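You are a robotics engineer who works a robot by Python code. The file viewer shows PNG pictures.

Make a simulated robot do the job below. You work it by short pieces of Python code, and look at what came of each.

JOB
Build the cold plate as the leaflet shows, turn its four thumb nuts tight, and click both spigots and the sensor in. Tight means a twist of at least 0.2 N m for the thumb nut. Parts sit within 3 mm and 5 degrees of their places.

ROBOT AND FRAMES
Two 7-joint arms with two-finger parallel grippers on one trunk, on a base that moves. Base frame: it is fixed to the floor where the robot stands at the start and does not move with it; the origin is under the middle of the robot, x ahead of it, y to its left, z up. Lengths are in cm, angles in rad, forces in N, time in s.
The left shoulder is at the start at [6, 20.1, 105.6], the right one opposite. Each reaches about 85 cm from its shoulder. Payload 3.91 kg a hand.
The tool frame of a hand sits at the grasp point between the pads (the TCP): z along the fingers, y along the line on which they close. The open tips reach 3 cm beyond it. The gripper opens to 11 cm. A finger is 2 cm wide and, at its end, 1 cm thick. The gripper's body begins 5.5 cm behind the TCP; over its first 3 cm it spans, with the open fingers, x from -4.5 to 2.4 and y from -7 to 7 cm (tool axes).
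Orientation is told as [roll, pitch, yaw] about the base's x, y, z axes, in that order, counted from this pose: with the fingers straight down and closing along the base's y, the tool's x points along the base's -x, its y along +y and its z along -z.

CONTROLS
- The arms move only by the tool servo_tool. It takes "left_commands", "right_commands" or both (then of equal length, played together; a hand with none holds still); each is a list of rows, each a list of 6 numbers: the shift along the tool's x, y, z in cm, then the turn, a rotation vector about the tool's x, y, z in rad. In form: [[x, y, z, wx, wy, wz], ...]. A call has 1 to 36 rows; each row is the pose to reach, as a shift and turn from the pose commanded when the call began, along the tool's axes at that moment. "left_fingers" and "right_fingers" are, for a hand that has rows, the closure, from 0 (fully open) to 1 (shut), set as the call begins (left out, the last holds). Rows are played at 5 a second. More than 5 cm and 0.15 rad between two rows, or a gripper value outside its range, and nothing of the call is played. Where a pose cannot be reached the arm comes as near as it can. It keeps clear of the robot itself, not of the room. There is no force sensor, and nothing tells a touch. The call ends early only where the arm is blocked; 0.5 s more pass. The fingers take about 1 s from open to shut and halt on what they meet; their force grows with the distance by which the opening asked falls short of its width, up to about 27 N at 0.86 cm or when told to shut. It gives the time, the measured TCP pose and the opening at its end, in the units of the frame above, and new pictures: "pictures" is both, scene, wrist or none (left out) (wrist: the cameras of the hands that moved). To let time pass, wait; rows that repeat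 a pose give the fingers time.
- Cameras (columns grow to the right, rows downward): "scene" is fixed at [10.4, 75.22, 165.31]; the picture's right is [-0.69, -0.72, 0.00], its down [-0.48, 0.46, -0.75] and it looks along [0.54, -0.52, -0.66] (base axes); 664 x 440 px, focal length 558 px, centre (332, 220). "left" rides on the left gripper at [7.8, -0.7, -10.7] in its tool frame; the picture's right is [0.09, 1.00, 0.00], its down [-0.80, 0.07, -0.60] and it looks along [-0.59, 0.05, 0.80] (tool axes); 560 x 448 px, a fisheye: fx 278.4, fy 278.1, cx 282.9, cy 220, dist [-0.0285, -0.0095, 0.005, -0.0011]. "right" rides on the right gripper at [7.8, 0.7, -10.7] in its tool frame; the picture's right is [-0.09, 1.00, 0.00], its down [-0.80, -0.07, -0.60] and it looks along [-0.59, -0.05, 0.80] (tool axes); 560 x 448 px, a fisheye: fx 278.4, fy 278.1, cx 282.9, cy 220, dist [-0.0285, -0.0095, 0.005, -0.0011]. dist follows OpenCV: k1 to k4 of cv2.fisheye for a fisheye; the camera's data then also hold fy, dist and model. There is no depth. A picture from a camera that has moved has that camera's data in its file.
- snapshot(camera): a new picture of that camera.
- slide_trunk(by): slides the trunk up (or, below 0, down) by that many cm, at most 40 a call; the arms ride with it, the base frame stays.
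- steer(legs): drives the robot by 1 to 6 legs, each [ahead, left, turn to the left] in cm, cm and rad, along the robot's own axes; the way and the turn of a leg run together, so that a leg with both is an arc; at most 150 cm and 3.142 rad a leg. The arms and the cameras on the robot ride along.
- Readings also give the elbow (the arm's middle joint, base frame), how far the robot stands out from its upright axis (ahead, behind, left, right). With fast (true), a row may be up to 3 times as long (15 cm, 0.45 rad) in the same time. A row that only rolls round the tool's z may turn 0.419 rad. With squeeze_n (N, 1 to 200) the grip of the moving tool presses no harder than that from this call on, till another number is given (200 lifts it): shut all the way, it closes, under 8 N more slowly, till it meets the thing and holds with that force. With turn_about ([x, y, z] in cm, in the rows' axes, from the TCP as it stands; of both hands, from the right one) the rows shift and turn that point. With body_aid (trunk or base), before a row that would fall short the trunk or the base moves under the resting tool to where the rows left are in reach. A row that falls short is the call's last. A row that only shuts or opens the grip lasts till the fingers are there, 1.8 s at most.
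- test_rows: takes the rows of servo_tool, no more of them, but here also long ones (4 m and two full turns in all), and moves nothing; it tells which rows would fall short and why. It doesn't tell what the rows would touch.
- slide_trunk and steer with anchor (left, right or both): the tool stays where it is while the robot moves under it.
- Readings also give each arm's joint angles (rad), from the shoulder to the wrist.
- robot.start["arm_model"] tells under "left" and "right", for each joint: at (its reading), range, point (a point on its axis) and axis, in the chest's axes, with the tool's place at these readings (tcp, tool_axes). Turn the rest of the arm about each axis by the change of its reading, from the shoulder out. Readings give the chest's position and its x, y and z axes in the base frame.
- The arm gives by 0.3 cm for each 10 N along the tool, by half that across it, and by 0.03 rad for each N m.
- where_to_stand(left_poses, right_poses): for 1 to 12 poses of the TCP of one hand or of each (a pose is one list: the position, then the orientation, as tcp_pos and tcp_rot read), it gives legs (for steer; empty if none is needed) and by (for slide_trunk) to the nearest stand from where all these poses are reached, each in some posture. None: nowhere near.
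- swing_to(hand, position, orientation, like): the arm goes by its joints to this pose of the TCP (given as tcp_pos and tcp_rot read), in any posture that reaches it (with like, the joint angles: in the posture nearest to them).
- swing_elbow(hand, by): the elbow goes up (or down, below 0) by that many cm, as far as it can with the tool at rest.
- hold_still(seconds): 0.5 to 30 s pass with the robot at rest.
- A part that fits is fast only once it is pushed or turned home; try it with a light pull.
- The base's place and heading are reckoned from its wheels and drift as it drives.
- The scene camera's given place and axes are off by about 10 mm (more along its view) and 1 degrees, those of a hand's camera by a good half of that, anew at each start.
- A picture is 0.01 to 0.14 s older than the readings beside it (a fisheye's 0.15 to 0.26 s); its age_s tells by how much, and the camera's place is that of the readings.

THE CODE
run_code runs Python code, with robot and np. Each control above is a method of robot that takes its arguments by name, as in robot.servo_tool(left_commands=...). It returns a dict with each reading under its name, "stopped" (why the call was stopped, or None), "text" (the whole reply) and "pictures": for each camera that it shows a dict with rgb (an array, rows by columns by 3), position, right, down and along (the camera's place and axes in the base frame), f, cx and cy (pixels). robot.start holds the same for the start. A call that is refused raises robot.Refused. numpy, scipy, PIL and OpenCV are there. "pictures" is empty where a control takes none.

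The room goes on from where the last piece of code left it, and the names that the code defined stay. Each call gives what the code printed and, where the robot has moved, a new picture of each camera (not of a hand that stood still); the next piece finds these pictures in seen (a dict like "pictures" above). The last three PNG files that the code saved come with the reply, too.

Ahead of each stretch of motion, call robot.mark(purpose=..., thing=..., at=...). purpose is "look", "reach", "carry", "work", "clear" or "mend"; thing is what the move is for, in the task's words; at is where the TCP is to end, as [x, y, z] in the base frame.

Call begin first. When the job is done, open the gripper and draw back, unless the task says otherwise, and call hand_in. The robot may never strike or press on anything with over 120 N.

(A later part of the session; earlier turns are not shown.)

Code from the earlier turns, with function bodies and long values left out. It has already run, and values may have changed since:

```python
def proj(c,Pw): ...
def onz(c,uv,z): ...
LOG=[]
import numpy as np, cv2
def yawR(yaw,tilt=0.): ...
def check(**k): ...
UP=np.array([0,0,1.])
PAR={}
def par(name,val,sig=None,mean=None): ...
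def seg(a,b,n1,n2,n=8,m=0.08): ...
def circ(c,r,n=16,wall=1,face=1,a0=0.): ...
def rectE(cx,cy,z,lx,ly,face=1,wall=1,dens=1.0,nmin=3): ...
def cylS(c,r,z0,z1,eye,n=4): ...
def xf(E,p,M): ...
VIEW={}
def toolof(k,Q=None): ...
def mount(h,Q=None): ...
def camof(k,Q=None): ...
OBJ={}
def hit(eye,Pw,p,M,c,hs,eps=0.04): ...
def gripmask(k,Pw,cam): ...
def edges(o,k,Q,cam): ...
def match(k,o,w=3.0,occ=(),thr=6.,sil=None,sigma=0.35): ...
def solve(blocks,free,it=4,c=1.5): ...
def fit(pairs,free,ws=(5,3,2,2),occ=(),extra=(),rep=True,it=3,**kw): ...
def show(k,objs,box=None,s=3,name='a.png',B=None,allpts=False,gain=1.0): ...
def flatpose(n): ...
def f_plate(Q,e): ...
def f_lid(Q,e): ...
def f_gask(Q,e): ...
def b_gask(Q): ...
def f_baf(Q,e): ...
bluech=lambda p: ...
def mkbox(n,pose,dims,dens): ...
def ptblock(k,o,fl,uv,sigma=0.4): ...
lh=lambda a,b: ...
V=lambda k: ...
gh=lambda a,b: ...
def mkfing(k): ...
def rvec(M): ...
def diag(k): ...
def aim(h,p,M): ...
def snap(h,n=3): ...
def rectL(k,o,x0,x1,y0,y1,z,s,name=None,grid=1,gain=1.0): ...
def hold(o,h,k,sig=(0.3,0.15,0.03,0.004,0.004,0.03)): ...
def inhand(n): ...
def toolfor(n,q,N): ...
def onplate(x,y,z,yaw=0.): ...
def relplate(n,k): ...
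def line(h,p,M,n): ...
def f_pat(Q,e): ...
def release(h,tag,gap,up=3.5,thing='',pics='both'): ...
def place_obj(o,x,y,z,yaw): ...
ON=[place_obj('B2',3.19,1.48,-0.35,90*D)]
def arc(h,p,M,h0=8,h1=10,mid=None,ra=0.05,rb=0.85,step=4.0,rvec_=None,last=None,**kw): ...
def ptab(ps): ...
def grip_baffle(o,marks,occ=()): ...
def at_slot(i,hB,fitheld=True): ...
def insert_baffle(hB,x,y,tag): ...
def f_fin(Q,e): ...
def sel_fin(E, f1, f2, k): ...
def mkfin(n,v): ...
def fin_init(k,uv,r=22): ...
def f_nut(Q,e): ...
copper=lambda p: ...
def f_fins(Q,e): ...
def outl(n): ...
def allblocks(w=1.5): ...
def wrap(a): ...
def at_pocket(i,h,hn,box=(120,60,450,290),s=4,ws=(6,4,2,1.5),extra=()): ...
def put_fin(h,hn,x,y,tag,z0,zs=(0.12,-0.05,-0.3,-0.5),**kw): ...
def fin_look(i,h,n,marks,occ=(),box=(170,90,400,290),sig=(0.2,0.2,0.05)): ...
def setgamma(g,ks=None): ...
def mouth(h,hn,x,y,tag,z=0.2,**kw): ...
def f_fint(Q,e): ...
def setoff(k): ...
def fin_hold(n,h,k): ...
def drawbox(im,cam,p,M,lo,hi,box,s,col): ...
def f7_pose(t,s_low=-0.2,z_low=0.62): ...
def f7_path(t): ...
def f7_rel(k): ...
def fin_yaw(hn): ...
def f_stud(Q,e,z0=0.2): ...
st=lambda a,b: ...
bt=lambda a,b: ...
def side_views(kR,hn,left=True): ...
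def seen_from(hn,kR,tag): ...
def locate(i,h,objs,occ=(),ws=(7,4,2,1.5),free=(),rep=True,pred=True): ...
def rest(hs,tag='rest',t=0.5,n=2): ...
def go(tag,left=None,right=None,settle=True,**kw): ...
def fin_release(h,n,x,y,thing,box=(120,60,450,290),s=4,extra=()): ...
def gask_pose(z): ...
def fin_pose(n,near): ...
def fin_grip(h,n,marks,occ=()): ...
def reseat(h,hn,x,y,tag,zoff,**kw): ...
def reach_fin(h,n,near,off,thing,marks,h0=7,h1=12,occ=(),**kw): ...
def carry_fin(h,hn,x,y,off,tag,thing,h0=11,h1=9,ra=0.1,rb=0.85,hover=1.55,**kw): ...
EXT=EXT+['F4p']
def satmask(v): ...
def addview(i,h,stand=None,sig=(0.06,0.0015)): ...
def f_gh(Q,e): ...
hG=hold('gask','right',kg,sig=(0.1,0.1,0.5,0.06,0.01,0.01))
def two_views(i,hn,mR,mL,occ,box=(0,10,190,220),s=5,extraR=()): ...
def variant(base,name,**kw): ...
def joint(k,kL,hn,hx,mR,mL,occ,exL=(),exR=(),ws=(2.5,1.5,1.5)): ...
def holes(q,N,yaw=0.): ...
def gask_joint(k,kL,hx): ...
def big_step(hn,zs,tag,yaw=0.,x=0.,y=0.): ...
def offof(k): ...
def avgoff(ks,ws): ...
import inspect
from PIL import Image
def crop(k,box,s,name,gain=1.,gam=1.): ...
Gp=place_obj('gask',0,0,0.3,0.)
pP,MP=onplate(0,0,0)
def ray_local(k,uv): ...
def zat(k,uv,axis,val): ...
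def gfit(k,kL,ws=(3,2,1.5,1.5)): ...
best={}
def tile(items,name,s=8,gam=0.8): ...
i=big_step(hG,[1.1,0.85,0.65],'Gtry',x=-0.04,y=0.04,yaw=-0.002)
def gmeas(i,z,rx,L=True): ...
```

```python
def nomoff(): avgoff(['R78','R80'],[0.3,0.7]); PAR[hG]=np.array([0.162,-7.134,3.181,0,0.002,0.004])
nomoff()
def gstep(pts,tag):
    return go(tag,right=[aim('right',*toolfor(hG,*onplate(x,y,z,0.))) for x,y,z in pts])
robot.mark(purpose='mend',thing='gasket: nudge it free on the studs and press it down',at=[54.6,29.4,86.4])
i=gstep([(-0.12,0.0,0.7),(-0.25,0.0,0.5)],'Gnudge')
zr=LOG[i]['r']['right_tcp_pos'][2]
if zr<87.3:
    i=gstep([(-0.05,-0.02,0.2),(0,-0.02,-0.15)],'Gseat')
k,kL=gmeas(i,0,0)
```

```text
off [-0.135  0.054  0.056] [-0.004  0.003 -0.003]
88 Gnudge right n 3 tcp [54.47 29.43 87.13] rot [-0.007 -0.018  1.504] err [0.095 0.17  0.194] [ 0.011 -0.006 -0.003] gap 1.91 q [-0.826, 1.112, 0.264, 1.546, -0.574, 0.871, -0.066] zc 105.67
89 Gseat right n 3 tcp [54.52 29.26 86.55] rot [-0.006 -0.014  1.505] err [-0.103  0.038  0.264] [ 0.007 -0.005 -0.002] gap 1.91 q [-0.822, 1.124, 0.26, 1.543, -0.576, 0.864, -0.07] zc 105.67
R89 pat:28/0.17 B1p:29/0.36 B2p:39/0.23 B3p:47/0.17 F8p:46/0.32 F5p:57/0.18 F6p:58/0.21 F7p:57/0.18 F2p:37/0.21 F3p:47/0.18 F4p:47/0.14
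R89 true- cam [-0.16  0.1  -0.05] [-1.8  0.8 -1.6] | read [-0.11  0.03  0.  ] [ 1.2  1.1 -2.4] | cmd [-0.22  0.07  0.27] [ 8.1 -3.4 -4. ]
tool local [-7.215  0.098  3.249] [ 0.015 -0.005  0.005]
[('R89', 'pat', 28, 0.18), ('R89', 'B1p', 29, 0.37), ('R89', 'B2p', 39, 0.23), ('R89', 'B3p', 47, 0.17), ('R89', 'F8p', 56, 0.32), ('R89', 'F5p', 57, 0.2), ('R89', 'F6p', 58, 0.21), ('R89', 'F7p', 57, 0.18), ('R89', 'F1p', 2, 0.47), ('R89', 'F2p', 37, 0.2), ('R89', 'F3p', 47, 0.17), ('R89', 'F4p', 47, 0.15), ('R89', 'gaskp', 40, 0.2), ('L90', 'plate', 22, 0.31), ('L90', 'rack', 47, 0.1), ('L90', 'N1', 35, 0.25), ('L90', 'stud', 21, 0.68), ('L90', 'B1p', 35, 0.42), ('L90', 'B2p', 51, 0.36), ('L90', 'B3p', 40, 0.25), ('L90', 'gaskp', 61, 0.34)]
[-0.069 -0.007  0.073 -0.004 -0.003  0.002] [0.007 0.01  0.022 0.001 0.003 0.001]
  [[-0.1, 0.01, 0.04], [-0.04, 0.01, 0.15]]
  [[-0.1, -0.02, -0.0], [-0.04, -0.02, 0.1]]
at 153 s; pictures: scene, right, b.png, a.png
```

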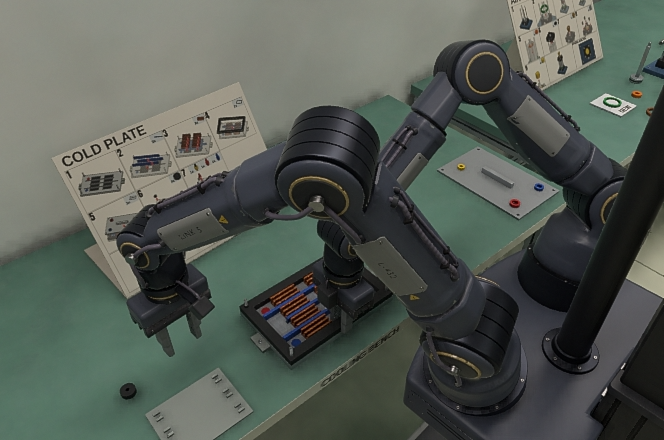

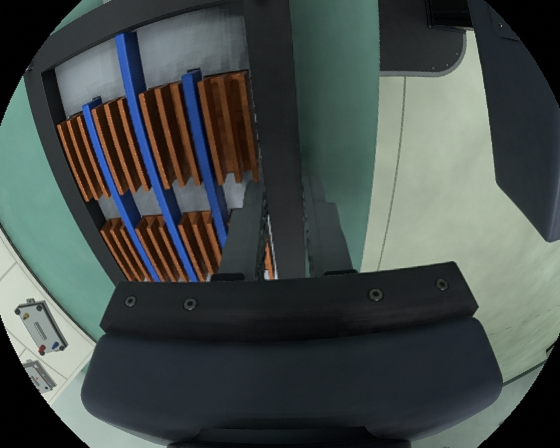

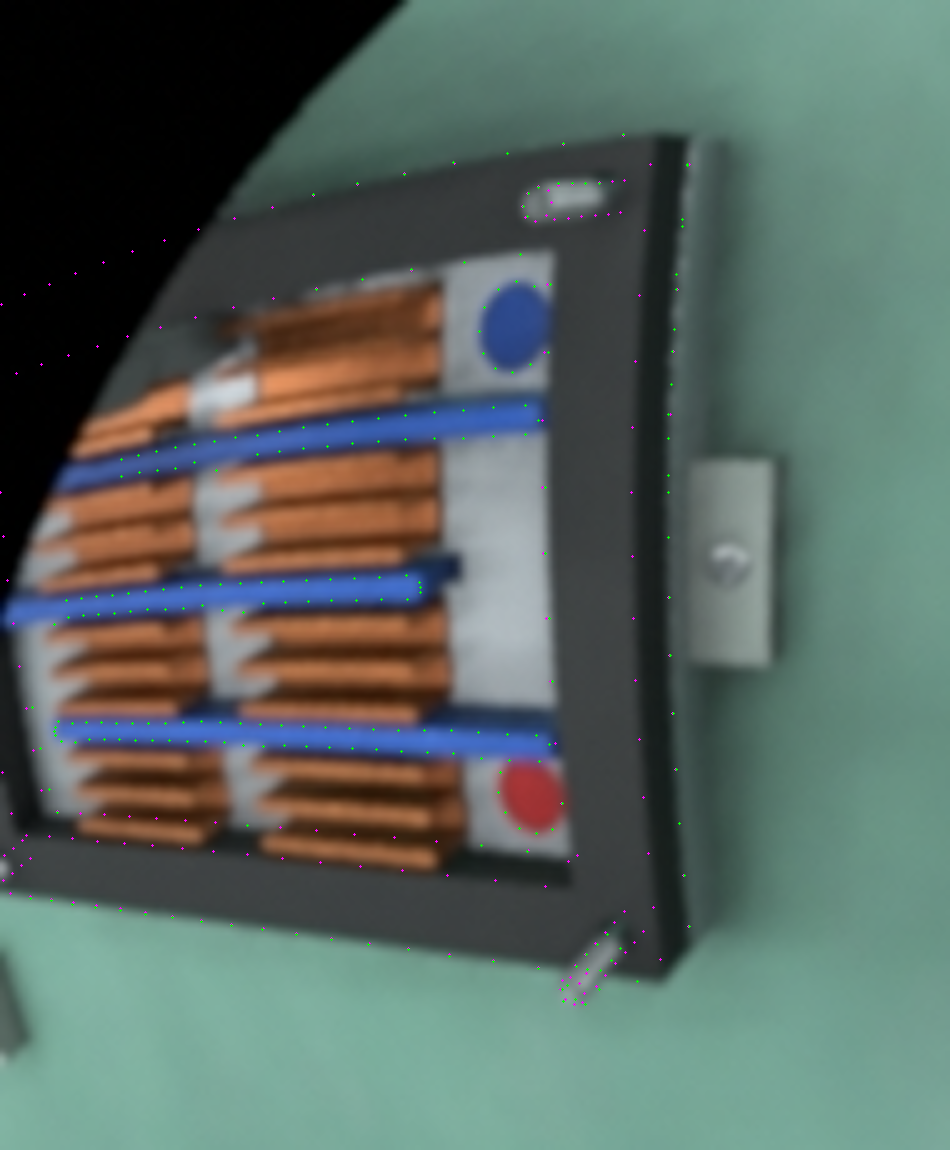

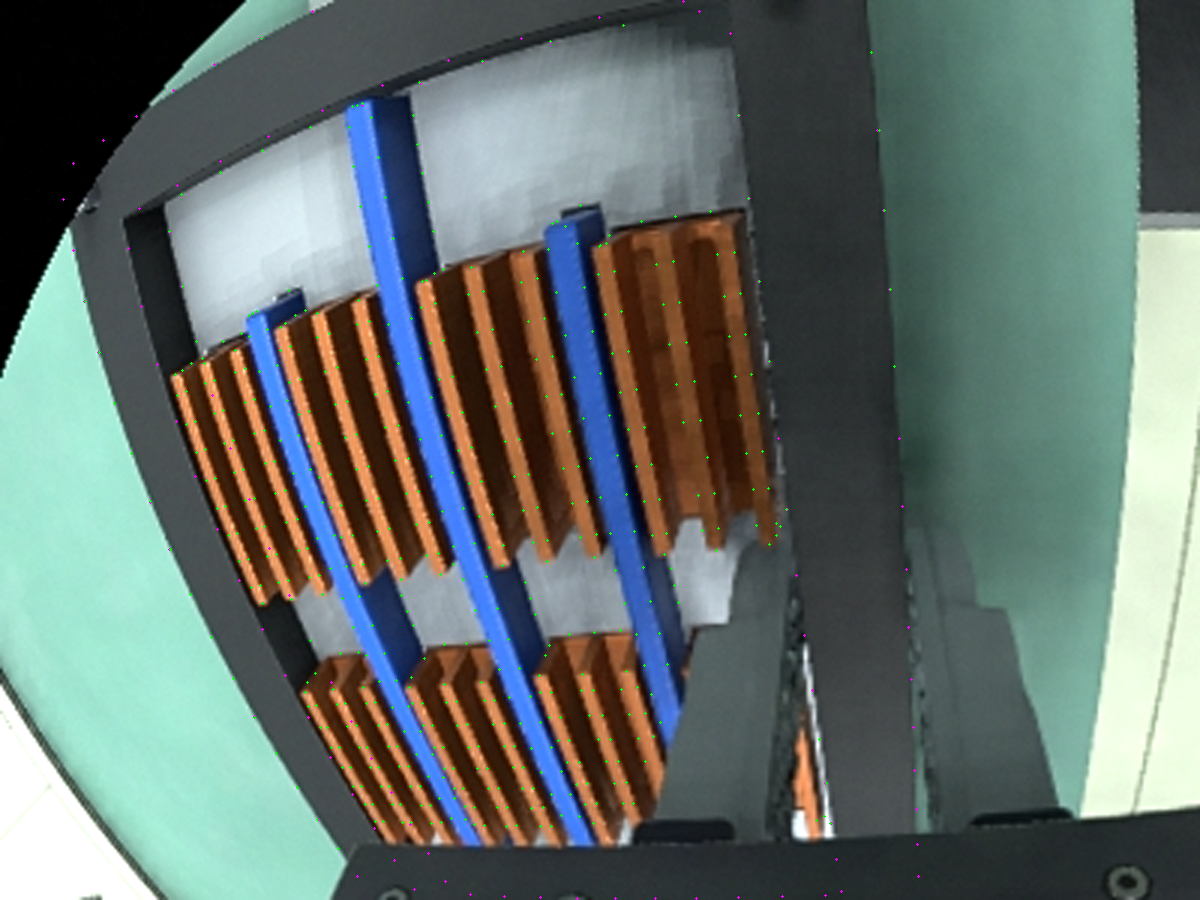

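```python
print(PAR['lid'],PAR['lidD'],OBJ['lid']['names'],OBJ['lid'].keys())
pl,Ml=OBJ['lid']['pose'](PAR,'R0'); print(pl,Ml)
cand=[]
for k in VIEW:
    if k[0] not in 'RL': continue
    try: c=camof(k)
    except Exception: continue
    P=np.array([pl+Ml@np.array(v) for v in [(-4.5,0,2),(4.5,0,2),(0,0,0.5)]])
    uv=np.array(proj(c,P)).reshape(3,-1)[:,:2]
    if np.dot(pl-c['position'],c['along'])>0 and np.all((uv[:,0]>5)&(uv[:,0]<555)&(uv[:,1]>5)&(uv[:,1]<275)) and np.hypot(*(uv[2]-[283,220]))<285:
        cand.append(k); print(k,VIEW[k]['stand'] if np.size(VIEW[k]['stand'])<5 else '',np.round(c['position'],1),uv.round().tolist(),round(float(np.linalg.norm(pl-c['position'])),1))
```

```text
[ 59.999 -30.747  -0.076] [24.923 16.144  0.564 11.473  7.082  0.369] ['lid', 'lidD', 'zt'] dict_keys(['names', 'fn', 'pose', 'along'])
[ 59.999 -30.747  82.047] [[ 0.997  0.075  0.   ]
 [-0.075  0.997  0.   ]
 [ 0.     0.     1.   ]]
L0 st0 [ 31.2  20.4 125.8] [[50.0, 180.0], [58.0, 213.0], [57.0, 194.0]] 73.2
R0 st0 [ 33.5 -15.9 125.9] [[210.0, 184.0], [217.0, 225.0], [215.0, 201.0]] 53.3
R1 None [ 57.3  -6.9 125.8] [[133.0, 63.0], [140.0, 114.0], [140.0, 87.0]] 50.0
R3 None [ 78.8 -36.4 101. ] [[544.0, 128.0], [482.0, 116.0], [507.0, 116.0]] 27.3
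R12 None [ 58.  -15.5  96.6] [[34.0, 101.0], [79.0, 218.0], [66.0, 152.0]] 21.2
R13 None [ 58.1 -15.4  96.7] [[34.0, 99.0], [79.0, 217.0], [66.0, 151.0]] 21.3
R24 None [ 43.3 -20.8  97. ] [[62.0, 170.0], [56.0, 249.0], [67.0, 204.0]] 24.5
R25 None [ 43.2 -20.7  96.5] [[56.0, 177.0], [54.0, 256.0], [63.0, 211.0]] 24.4
at 153 s; pictures: none, as the robot has not moved
```

```python
crop('R1',(60,20,220,160),7,'a.png',1,0.9)
crop('R12',(0,40,170,270),5,'b.png',1,0.9)
crop('R24',(0,110,170,300),6,'c.png',1,0.9)
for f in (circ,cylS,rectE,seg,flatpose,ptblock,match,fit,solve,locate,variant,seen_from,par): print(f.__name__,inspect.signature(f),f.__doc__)
print(OBJ['gask']['boxes'], OBJ['N1'].keys(), OBJ['N1']['names'])
e=OBJ['lid']['fn']; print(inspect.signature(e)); out=e(PAR,*([None]*(len(inspect.signature(e).parameters)-1))) if len(inspect.signature(e).parameters)==1 else None
print(type(out))
```

```text
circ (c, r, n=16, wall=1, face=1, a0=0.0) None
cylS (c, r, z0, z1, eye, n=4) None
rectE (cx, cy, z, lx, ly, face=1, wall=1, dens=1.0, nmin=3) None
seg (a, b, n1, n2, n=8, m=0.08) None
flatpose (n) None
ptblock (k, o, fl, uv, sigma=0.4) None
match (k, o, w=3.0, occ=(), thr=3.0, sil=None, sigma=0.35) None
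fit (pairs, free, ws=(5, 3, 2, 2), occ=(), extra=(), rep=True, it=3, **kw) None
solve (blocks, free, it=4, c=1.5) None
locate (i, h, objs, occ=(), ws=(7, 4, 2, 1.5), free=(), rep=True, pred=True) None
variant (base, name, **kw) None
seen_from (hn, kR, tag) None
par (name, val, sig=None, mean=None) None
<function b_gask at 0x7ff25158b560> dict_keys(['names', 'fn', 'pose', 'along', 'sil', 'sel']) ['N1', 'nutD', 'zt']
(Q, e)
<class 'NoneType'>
at 153 s; pictures: a.png, b.png, c.png
```

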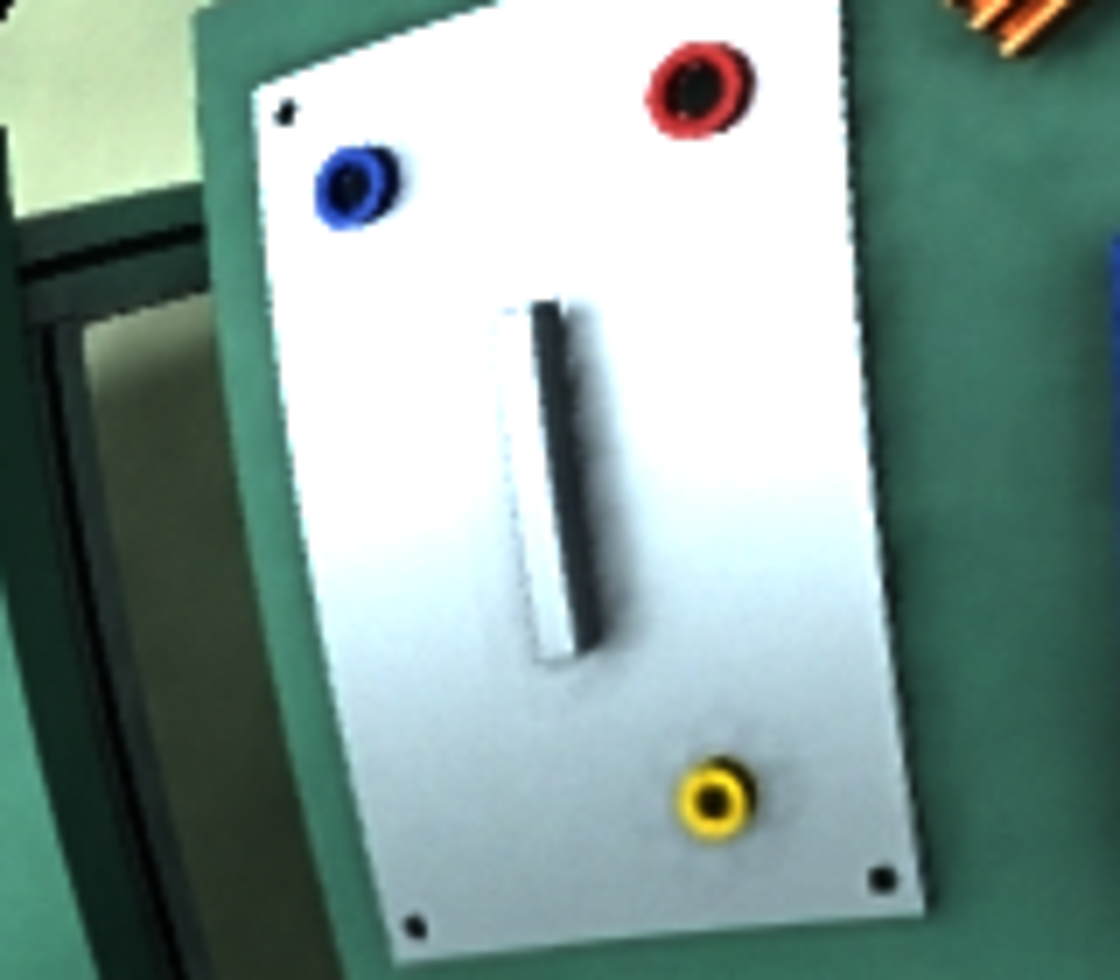

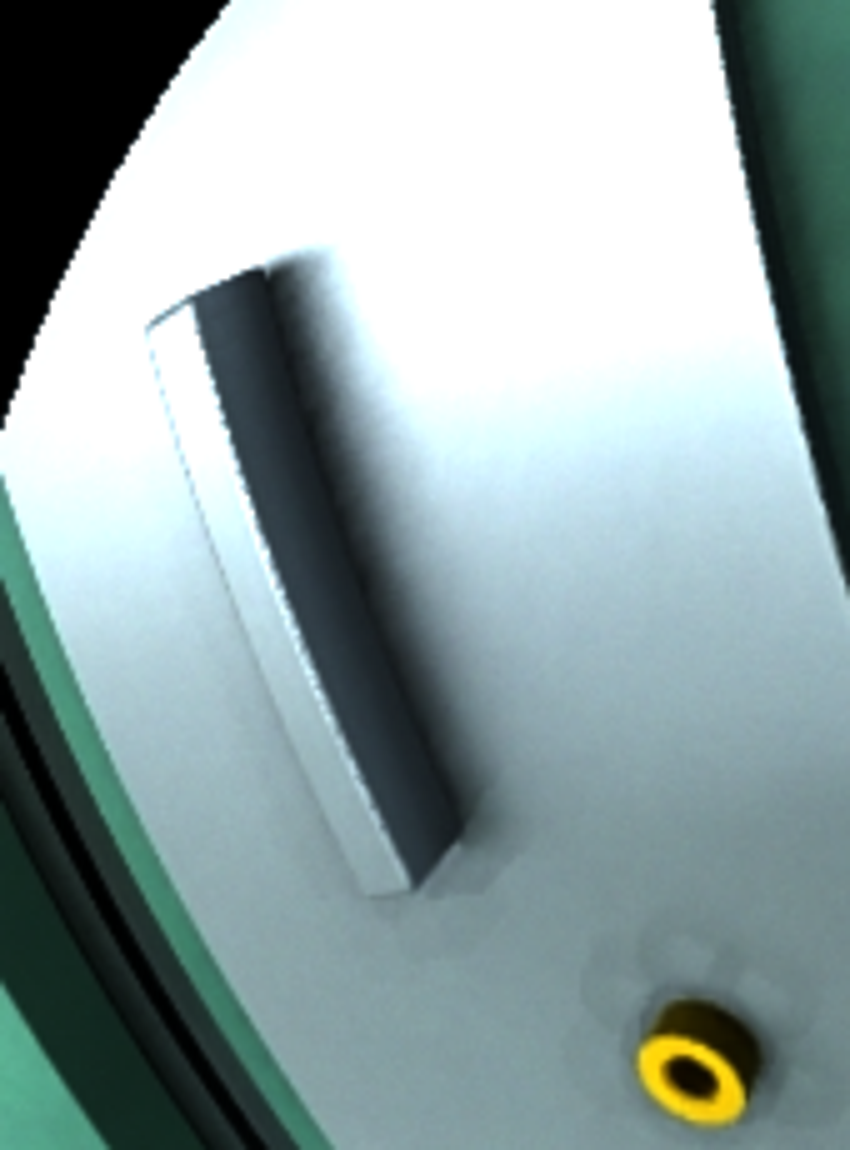

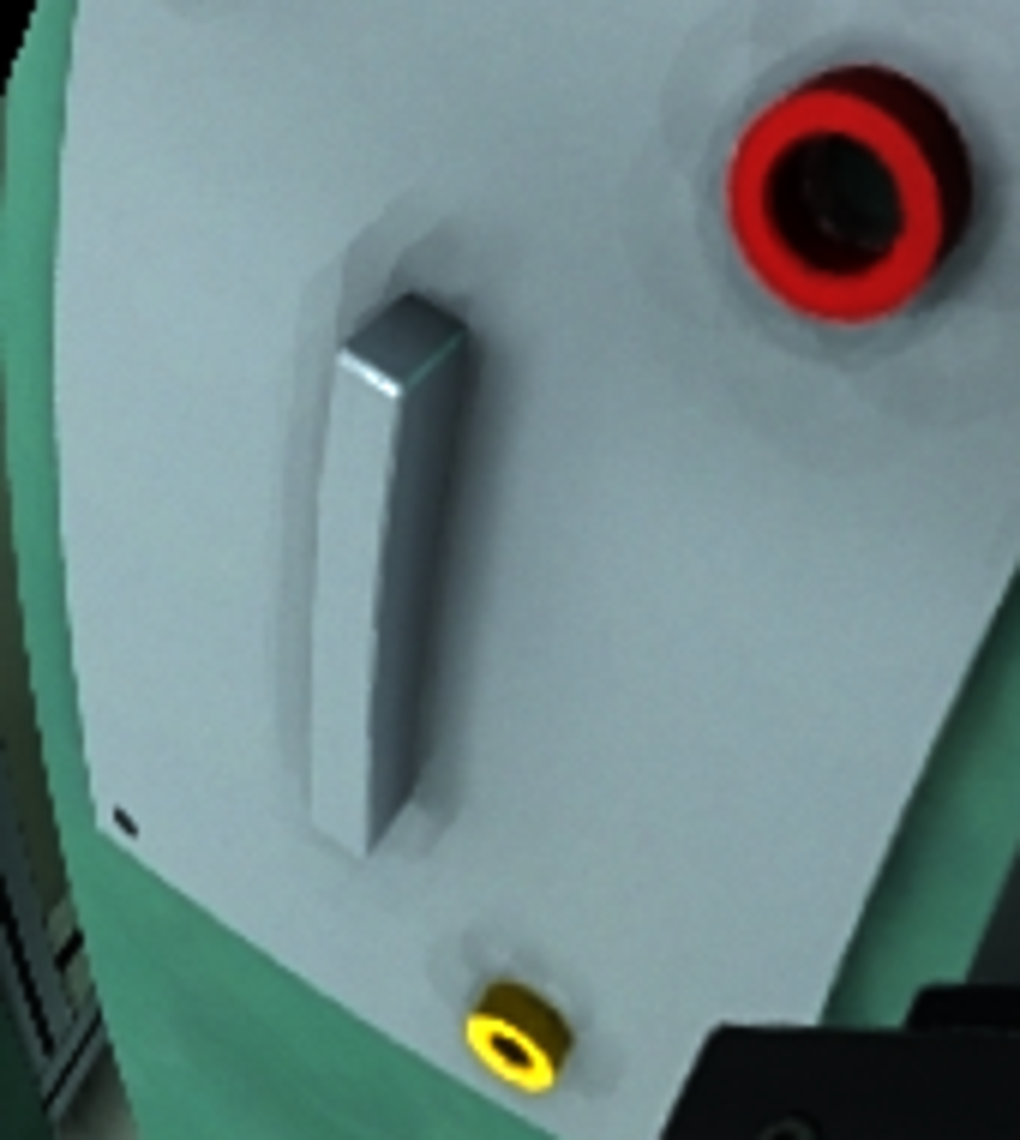

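```python
e=np.array([0,0,20.])
def desc(o):
    if isinstance(o,np.ndarray): return f'arr{o.shape}'
    if isinstance(o,(list,tuple)): return type(o).__name__+'['+','.join(desc(a) for a in o[:6])+f'] n={len(o)}'
    return repr(o)
print(desc(OBJ['lid']['fn'](PAR,e)), desc(circ(np.zeros(3),1.,4)), desc(cylS(np.zeros(2),1.,0,1,np.array([10,0,5.]),2)), desc(rectE(0,0,0,2,2)), desc(seg(np.zeros(3),np.ones(3),UP,UP,2)))
print(circ(np.zeros(3),1.,4)); print(circ(np.zeros(3),1.,4,wall=-1,face=-1)); print(cylS(np.zeros(2),1.,0,1,np.array([10,0,5.]),2))
print(OBJ['gask']['boxes'](PAR))
import dis
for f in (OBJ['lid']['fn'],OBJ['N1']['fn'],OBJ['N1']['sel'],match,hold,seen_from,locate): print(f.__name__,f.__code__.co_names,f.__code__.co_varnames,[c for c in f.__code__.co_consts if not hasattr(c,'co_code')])
print({a:OBJ['N1'][a] for a in ('along','sil')},OBJ['lid']['along'])
dis.dis(OBJ['N1']['fn'])
```

```text
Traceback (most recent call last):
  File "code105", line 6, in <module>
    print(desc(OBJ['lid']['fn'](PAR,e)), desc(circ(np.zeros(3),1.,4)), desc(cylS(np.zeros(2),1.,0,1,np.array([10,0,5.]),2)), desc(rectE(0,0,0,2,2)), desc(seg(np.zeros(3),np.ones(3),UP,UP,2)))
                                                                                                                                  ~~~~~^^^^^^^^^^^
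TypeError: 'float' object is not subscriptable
at 153 s; pictures: none, as the robot has not moved
```

```python
import dis
print(desc(OBJ['lid']['fn'](PAR,e)))
print(circ(np.zeros(3),1.,4)); print(circ(np.zeros(3),1.,4,wall=-1,face=-1)); print(cylS(np.zeros(2),1.,0,1,np.array([10,0,5.]),2))
print(OBJ['gask']['boxes'](PAR))
print(PAR['lidD'])
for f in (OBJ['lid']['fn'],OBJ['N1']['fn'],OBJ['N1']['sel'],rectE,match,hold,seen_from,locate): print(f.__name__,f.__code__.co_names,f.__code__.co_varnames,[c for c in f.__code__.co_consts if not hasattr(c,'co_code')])
print({a:OBJ['N1'][a] for a in ('along','sil')},OBJ['lid']['along'])
def mini(f): print(' '.join((i.argrepr or i.opname) if i.opname.startswith(('LOAD','STORE','BINARY_OP')) else i.opname[:6] for i in dis.get_instructions(f)))
mini(OBJ['lid']['fn']); mini(OBJ['N1']['fn']); mini(rectE); mini(match)
```

```text
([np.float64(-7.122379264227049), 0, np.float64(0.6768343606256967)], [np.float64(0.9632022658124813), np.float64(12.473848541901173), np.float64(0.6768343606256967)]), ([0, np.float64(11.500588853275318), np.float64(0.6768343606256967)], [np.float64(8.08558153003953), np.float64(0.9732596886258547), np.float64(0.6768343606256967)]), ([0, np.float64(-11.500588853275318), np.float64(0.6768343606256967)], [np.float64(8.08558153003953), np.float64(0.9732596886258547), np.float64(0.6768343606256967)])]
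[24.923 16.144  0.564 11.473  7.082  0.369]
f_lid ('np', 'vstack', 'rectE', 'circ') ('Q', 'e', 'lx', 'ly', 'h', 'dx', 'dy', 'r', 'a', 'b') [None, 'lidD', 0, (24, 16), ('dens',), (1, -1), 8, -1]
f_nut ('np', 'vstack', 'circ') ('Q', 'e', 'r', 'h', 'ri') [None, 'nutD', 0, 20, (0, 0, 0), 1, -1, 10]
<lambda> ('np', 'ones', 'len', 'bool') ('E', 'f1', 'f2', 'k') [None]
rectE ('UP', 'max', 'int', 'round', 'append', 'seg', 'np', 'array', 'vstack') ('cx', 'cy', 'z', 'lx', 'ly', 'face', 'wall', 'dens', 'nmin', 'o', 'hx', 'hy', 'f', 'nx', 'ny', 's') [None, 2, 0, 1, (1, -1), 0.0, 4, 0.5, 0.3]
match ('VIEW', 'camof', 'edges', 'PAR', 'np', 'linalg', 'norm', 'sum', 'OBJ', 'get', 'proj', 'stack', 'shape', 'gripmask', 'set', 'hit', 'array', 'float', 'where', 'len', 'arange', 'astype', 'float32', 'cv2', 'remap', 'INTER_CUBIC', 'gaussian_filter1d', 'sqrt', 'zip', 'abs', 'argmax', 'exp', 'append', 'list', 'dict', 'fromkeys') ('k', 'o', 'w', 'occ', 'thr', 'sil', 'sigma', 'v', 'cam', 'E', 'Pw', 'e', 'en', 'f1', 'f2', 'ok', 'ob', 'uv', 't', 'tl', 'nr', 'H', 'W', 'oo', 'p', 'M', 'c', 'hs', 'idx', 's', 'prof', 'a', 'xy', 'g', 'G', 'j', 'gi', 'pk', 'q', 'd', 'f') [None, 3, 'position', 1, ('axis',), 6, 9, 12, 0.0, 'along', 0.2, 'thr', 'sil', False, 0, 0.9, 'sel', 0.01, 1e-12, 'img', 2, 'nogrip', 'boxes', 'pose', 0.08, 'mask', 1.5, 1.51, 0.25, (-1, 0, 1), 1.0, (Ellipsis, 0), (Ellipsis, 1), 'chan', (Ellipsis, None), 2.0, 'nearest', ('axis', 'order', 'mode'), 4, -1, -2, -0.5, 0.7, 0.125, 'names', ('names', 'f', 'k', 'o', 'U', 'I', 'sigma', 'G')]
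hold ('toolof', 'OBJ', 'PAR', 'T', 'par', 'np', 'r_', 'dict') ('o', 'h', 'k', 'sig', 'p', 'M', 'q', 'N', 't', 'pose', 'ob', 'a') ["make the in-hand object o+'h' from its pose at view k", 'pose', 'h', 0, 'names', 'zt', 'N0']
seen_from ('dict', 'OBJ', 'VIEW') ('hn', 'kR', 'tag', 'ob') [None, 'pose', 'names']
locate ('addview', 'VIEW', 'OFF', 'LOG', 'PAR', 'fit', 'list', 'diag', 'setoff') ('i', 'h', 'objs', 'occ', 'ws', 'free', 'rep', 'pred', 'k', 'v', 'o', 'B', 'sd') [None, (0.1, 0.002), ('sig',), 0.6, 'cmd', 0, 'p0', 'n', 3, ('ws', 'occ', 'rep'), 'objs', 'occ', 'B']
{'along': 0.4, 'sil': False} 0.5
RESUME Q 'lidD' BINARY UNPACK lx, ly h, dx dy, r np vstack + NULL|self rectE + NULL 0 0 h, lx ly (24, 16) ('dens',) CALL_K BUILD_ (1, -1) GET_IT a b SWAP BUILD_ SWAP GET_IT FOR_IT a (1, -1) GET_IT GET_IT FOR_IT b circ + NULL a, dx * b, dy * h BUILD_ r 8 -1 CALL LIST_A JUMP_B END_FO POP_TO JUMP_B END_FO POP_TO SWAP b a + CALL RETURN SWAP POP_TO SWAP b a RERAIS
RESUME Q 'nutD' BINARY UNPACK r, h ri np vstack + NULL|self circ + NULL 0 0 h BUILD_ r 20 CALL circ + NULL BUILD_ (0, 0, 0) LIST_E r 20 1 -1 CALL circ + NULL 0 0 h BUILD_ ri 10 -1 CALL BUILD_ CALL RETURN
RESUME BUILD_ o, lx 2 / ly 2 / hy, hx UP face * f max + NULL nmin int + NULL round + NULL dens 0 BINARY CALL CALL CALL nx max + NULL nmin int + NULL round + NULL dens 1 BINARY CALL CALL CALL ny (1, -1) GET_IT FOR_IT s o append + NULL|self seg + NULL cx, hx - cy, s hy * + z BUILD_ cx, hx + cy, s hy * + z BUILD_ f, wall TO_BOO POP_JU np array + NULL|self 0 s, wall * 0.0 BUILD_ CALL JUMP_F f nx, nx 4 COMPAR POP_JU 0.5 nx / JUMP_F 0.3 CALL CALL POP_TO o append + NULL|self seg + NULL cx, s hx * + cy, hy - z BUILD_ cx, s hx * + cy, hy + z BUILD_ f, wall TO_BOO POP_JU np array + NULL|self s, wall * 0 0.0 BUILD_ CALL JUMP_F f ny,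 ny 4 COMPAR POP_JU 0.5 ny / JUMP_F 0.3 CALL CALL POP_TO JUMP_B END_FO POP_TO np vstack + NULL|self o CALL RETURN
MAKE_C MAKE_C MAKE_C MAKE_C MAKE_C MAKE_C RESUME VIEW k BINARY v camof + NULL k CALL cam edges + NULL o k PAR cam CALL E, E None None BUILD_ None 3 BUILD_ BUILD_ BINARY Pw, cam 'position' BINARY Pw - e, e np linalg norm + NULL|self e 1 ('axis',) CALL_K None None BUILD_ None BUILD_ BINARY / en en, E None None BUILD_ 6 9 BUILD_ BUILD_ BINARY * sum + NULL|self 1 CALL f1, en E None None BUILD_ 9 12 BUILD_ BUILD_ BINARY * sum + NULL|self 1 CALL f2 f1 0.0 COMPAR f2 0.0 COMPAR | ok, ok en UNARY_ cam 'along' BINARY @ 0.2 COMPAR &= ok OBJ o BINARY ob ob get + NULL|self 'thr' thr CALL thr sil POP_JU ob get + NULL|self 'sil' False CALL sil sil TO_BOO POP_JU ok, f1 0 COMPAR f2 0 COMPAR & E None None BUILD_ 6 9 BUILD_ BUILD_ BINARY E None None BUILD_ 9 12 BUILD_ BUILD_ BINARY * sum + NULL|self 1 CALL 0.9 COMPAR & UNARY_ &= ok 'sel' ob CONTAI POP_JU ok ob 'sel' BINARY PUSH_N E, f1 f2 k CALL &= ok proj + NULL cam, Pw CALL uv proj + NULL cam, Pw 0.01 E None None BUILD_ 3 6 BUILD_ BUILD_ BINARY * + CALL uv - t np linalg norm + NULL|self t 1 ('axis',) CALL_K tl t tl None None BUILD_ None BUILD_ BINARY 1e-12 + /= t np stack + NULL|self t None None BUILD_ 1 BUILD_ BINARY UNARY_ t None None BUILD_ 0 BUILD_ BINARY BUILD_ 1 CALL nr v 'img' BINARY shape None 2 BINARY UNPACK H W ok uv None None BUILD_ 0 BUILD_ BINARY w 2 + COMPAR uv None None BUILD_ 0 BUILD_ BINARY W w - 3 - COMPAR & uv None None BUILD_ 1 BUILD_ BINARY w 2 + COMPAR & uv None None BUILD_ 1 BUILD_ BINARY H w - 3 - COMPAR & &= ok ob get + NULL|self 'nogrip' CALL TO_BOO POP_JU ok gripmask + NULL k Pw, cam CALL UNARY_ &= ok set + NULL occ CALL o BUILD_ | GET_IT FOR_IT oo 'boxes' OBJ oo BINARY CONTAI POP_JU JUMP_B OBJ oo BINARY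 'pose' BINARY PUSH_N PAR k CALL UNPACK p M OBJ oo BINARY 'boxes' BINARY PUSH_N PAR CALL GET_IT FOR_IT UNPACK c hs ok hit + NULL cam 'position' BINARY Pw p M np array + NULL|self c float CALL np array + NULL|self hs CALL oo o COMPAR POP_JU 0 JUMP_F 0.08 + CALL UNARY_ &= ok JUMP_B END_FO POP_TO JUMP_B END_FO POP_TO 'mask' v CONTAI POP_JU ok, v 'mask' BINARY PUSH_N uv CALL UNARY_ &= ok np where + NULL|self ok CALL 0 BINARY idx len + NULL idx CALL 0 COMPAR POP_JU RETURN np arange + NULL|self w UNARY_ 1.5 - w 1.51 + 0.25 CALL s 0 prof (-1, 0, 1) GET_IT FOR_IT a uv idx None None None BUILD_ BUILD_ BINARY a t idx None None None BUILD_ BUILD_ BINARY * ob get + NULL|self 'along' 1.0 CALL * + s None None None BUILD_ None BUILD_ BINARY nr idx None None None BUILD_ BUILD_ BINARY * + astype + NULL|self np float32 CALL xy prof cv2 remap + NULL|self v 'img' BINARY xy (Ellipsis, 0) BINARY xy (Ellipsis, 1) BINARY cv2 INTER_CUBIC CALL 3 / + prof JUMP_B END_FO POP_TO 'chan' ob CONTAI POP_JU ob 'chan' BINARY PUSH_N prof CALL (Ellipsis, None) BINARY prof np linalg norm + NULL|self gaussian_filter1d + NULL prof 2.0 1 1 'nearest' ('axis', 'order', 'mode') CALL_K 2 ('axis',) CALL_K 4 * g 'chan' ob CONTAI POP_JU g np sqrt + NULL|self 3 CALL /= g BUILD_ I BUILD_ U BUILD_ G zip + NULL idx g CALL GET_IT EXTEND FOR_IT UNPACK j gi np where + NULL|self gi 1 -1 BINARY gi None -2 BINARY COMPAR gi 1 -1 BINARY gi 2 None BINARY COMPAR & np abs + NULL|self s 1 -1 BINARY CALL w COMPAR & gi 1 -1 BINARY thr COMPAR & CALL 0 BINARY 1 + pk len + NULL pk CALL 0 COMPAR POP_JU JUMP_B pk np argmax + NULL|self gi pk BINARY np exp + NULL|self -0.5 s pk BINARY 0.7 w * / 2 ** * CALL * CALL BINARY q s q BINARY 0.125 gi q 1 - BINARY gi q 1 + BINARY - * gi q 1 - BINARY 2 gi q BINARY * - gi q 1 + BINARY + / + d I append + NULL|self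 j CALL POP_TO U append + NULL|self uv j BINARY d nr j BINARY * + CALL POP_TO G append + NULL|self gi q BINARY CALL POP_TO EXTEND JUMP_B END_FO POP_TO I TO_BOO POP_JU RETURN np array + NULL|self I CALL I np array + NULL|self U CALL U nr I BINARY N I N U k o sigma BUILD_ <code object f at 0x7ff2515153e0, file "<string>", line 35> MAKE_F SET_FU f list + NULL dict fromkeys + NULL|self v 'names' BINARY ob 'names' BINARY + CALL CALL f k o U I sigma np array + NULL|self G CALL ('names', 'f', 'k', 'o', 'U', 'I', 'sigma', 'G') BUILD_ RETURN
at 153 s; pictures: none, as the robot has not moved
```

```python
def L2w(v): return pl+Ml@np.array(v,float)
def toL(P): return Ml.T@(np.ravel(P)[:3]-pl)
def triv(obs):
    A=np.zeros((3,3)); b=np.zeros(3)
    for k,uv in obs:
        c=camof(k); o=np.array(c['position']); a=np.ravel(onz(c,uv,80.))[:3]; d=(a-o)/np.linalg.norm(a-o); Pm=np.eye(3)-np.outer(d,d); A+=Pm; b+=Pm@o
    return np.linalg.solve(A,b)
u1=lambda x,y:(60+x/7-.5,20+y/7-.5); u12=lambda x,y:(x/5-.5,40+y/5-.5); u24=lambda x,y:(x/6-.5,110+y/6-.5)
print('handle near +y top',toL(triv([('R1',u1(531,304)),('R12',u12(192,298)),('R24',u24(398,398))])))
print('handle far +y top',toL(triv([('R1',u1(577,655)),('R12',u12(413,891)),('R24',u24(368,856))])))
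print('handle near -y top',toL(triv([('R12',u12(147,330)),('R24',u24(338,357))])))
print('yellow',toL(triv([('R1',u1(714,801)),('R12',u12(692,1079)),('R24',u24(511,1050))])))
print('red',toL(triv([('R1',u1(693,91)),('R24',u24(834,204))])))
print('blue',toL(onz(camof('R1'),u1(349,188),83.6)))
```

```text
handle near +y top [-4.427  0.611  2.151]
handle far +y top [4.382 0.557 2.096]
handle near -y top [-4.376 -0.478  2.134]
yellow [8.768 3.189 1.295]
red [-8.777  4.77   1.24 ]
blue [-8.73  -4.597  1.553]
at 153 s; pictures: none, as the robot has not moved
```

```python
par('handD',[0,0,8.8,1.1,2.13],[0.2,0.2,0.3,0.2,0.3])
par('portD',[-8.8,4.8,-8.8,-4.8,8.8,3.2,1.15,0.72,1.3,0.9,0.42,1.3],[0.2]*12)
def f_hand(Q,e):
    cx,cy,L,W,H=Q['handD']; h=Q['lidD'][2]; o=[rectE(cx,cy,H,L,W,dens=(14,3)),rectE(cx,cy,h,L,W,face=1,dens=(14,3))]
    for a in (1,-1):
        for b in (1,-1):
            o.append(seg(np.array([cx+a*L/2,cy+b*W/2,h]),np.array([cx+a*L/2,cy+b*W/2,H]),np.array([a,0,0.]),np.array([0,b,0.]),4,0.2))
    return np.vstack(o)
def ports(Q):
    d=Q['portD']; return [(d[0],d[1],d[6],d[7],d[8]),(d[2],d[3],d[6],d[7],d[8]),(d[4],d[5],d[9],d[10],d[11])]
def f_port(Q,e):
    o=[]
    for x,y,ro,ri,h in ports(Q):
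        o+= [circ([x,y,h],ro,20),circ([x,y,h],ri,16,-1),circ([x,y,Q['lidD'][2]],ro,20,1,-1)]
    return np.vstack(o)
def b_lid(Q):
    lx,ly,h=Q['lidD'][:3]; cx,cy,L,W,H=Q['handD']
    return [([0,0,h/2],[lx/2,ly/2,h/2]),([cx,cy,(H+h)/2],[L/2,W/2,(H-h)/2])]
def b_lid_all(Q): return b_lid(Q)+[([x,y,h/2],[ro*0.8,ro*0.8,h/2]) for x,y,ro,ri,h in ports(Q)]
OBJ['lh']=dict(names=['lid','lidD','handD','zt'],fn=f_hand,pose=OBJ['lid']['pose'],along=0.5,boxes=lambda Q:[(c,np.array(h)-0.03) for c,h in b_lid(Q)[1:]])
OBJ['lp']=dict(names=['lid','lidD','portD','zt'],fn=f_port,pose=OBJ['lid']['pose'],along=0.3)
vs=['R1','R3','R12','R13','R24','R25']
B,sd=fit([(k,o) for k in vs for o in ('lh','lp')],['handD','portD'],ws=(3,2,1.5,1.5))
print(PAR['handD'],PAR['portD'],sd)
show('R24',['lid','lh','lp'],(0,110,170,300),6,'a.png',B=B)
show('R12',['lid','lh','lp'],(0,40,170,270),5,'b.png',B=B)
show('R3',['lid','lh','lp'],(400,40,560,200),6,'c.png',B=B)
```

```text
R1 lh:41/0.84 lp:71/0.15
R3 lh:62/0.60 lp:90/0.28
R12 lh:47/0.41 lp:60/0.24
R13 lh:49/0.39 lp:60/0.25
R24 lh:57/0.30 lp:121/0.37
R25 lh:57/0.81 lp:117/0.56
[-0.008  0.009  8.881  1.12   2.087] [-8.766  4.787 -8.814 -4.907  8.77   3.194  1.2    0.776  1.355  0.894  0.457  1.36 ] {'handD': array([0.005, 0.004, 0.01 , 0.006, 0.005]), 'portD': array([0.003, 0.004, 0.009, 0.009, 0.004, 0.004, 0.003, 0.004, 0.006, 0.003, 0.005, 0.004])}
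at 153 s; pictures: a.png, b.png, c.png
```

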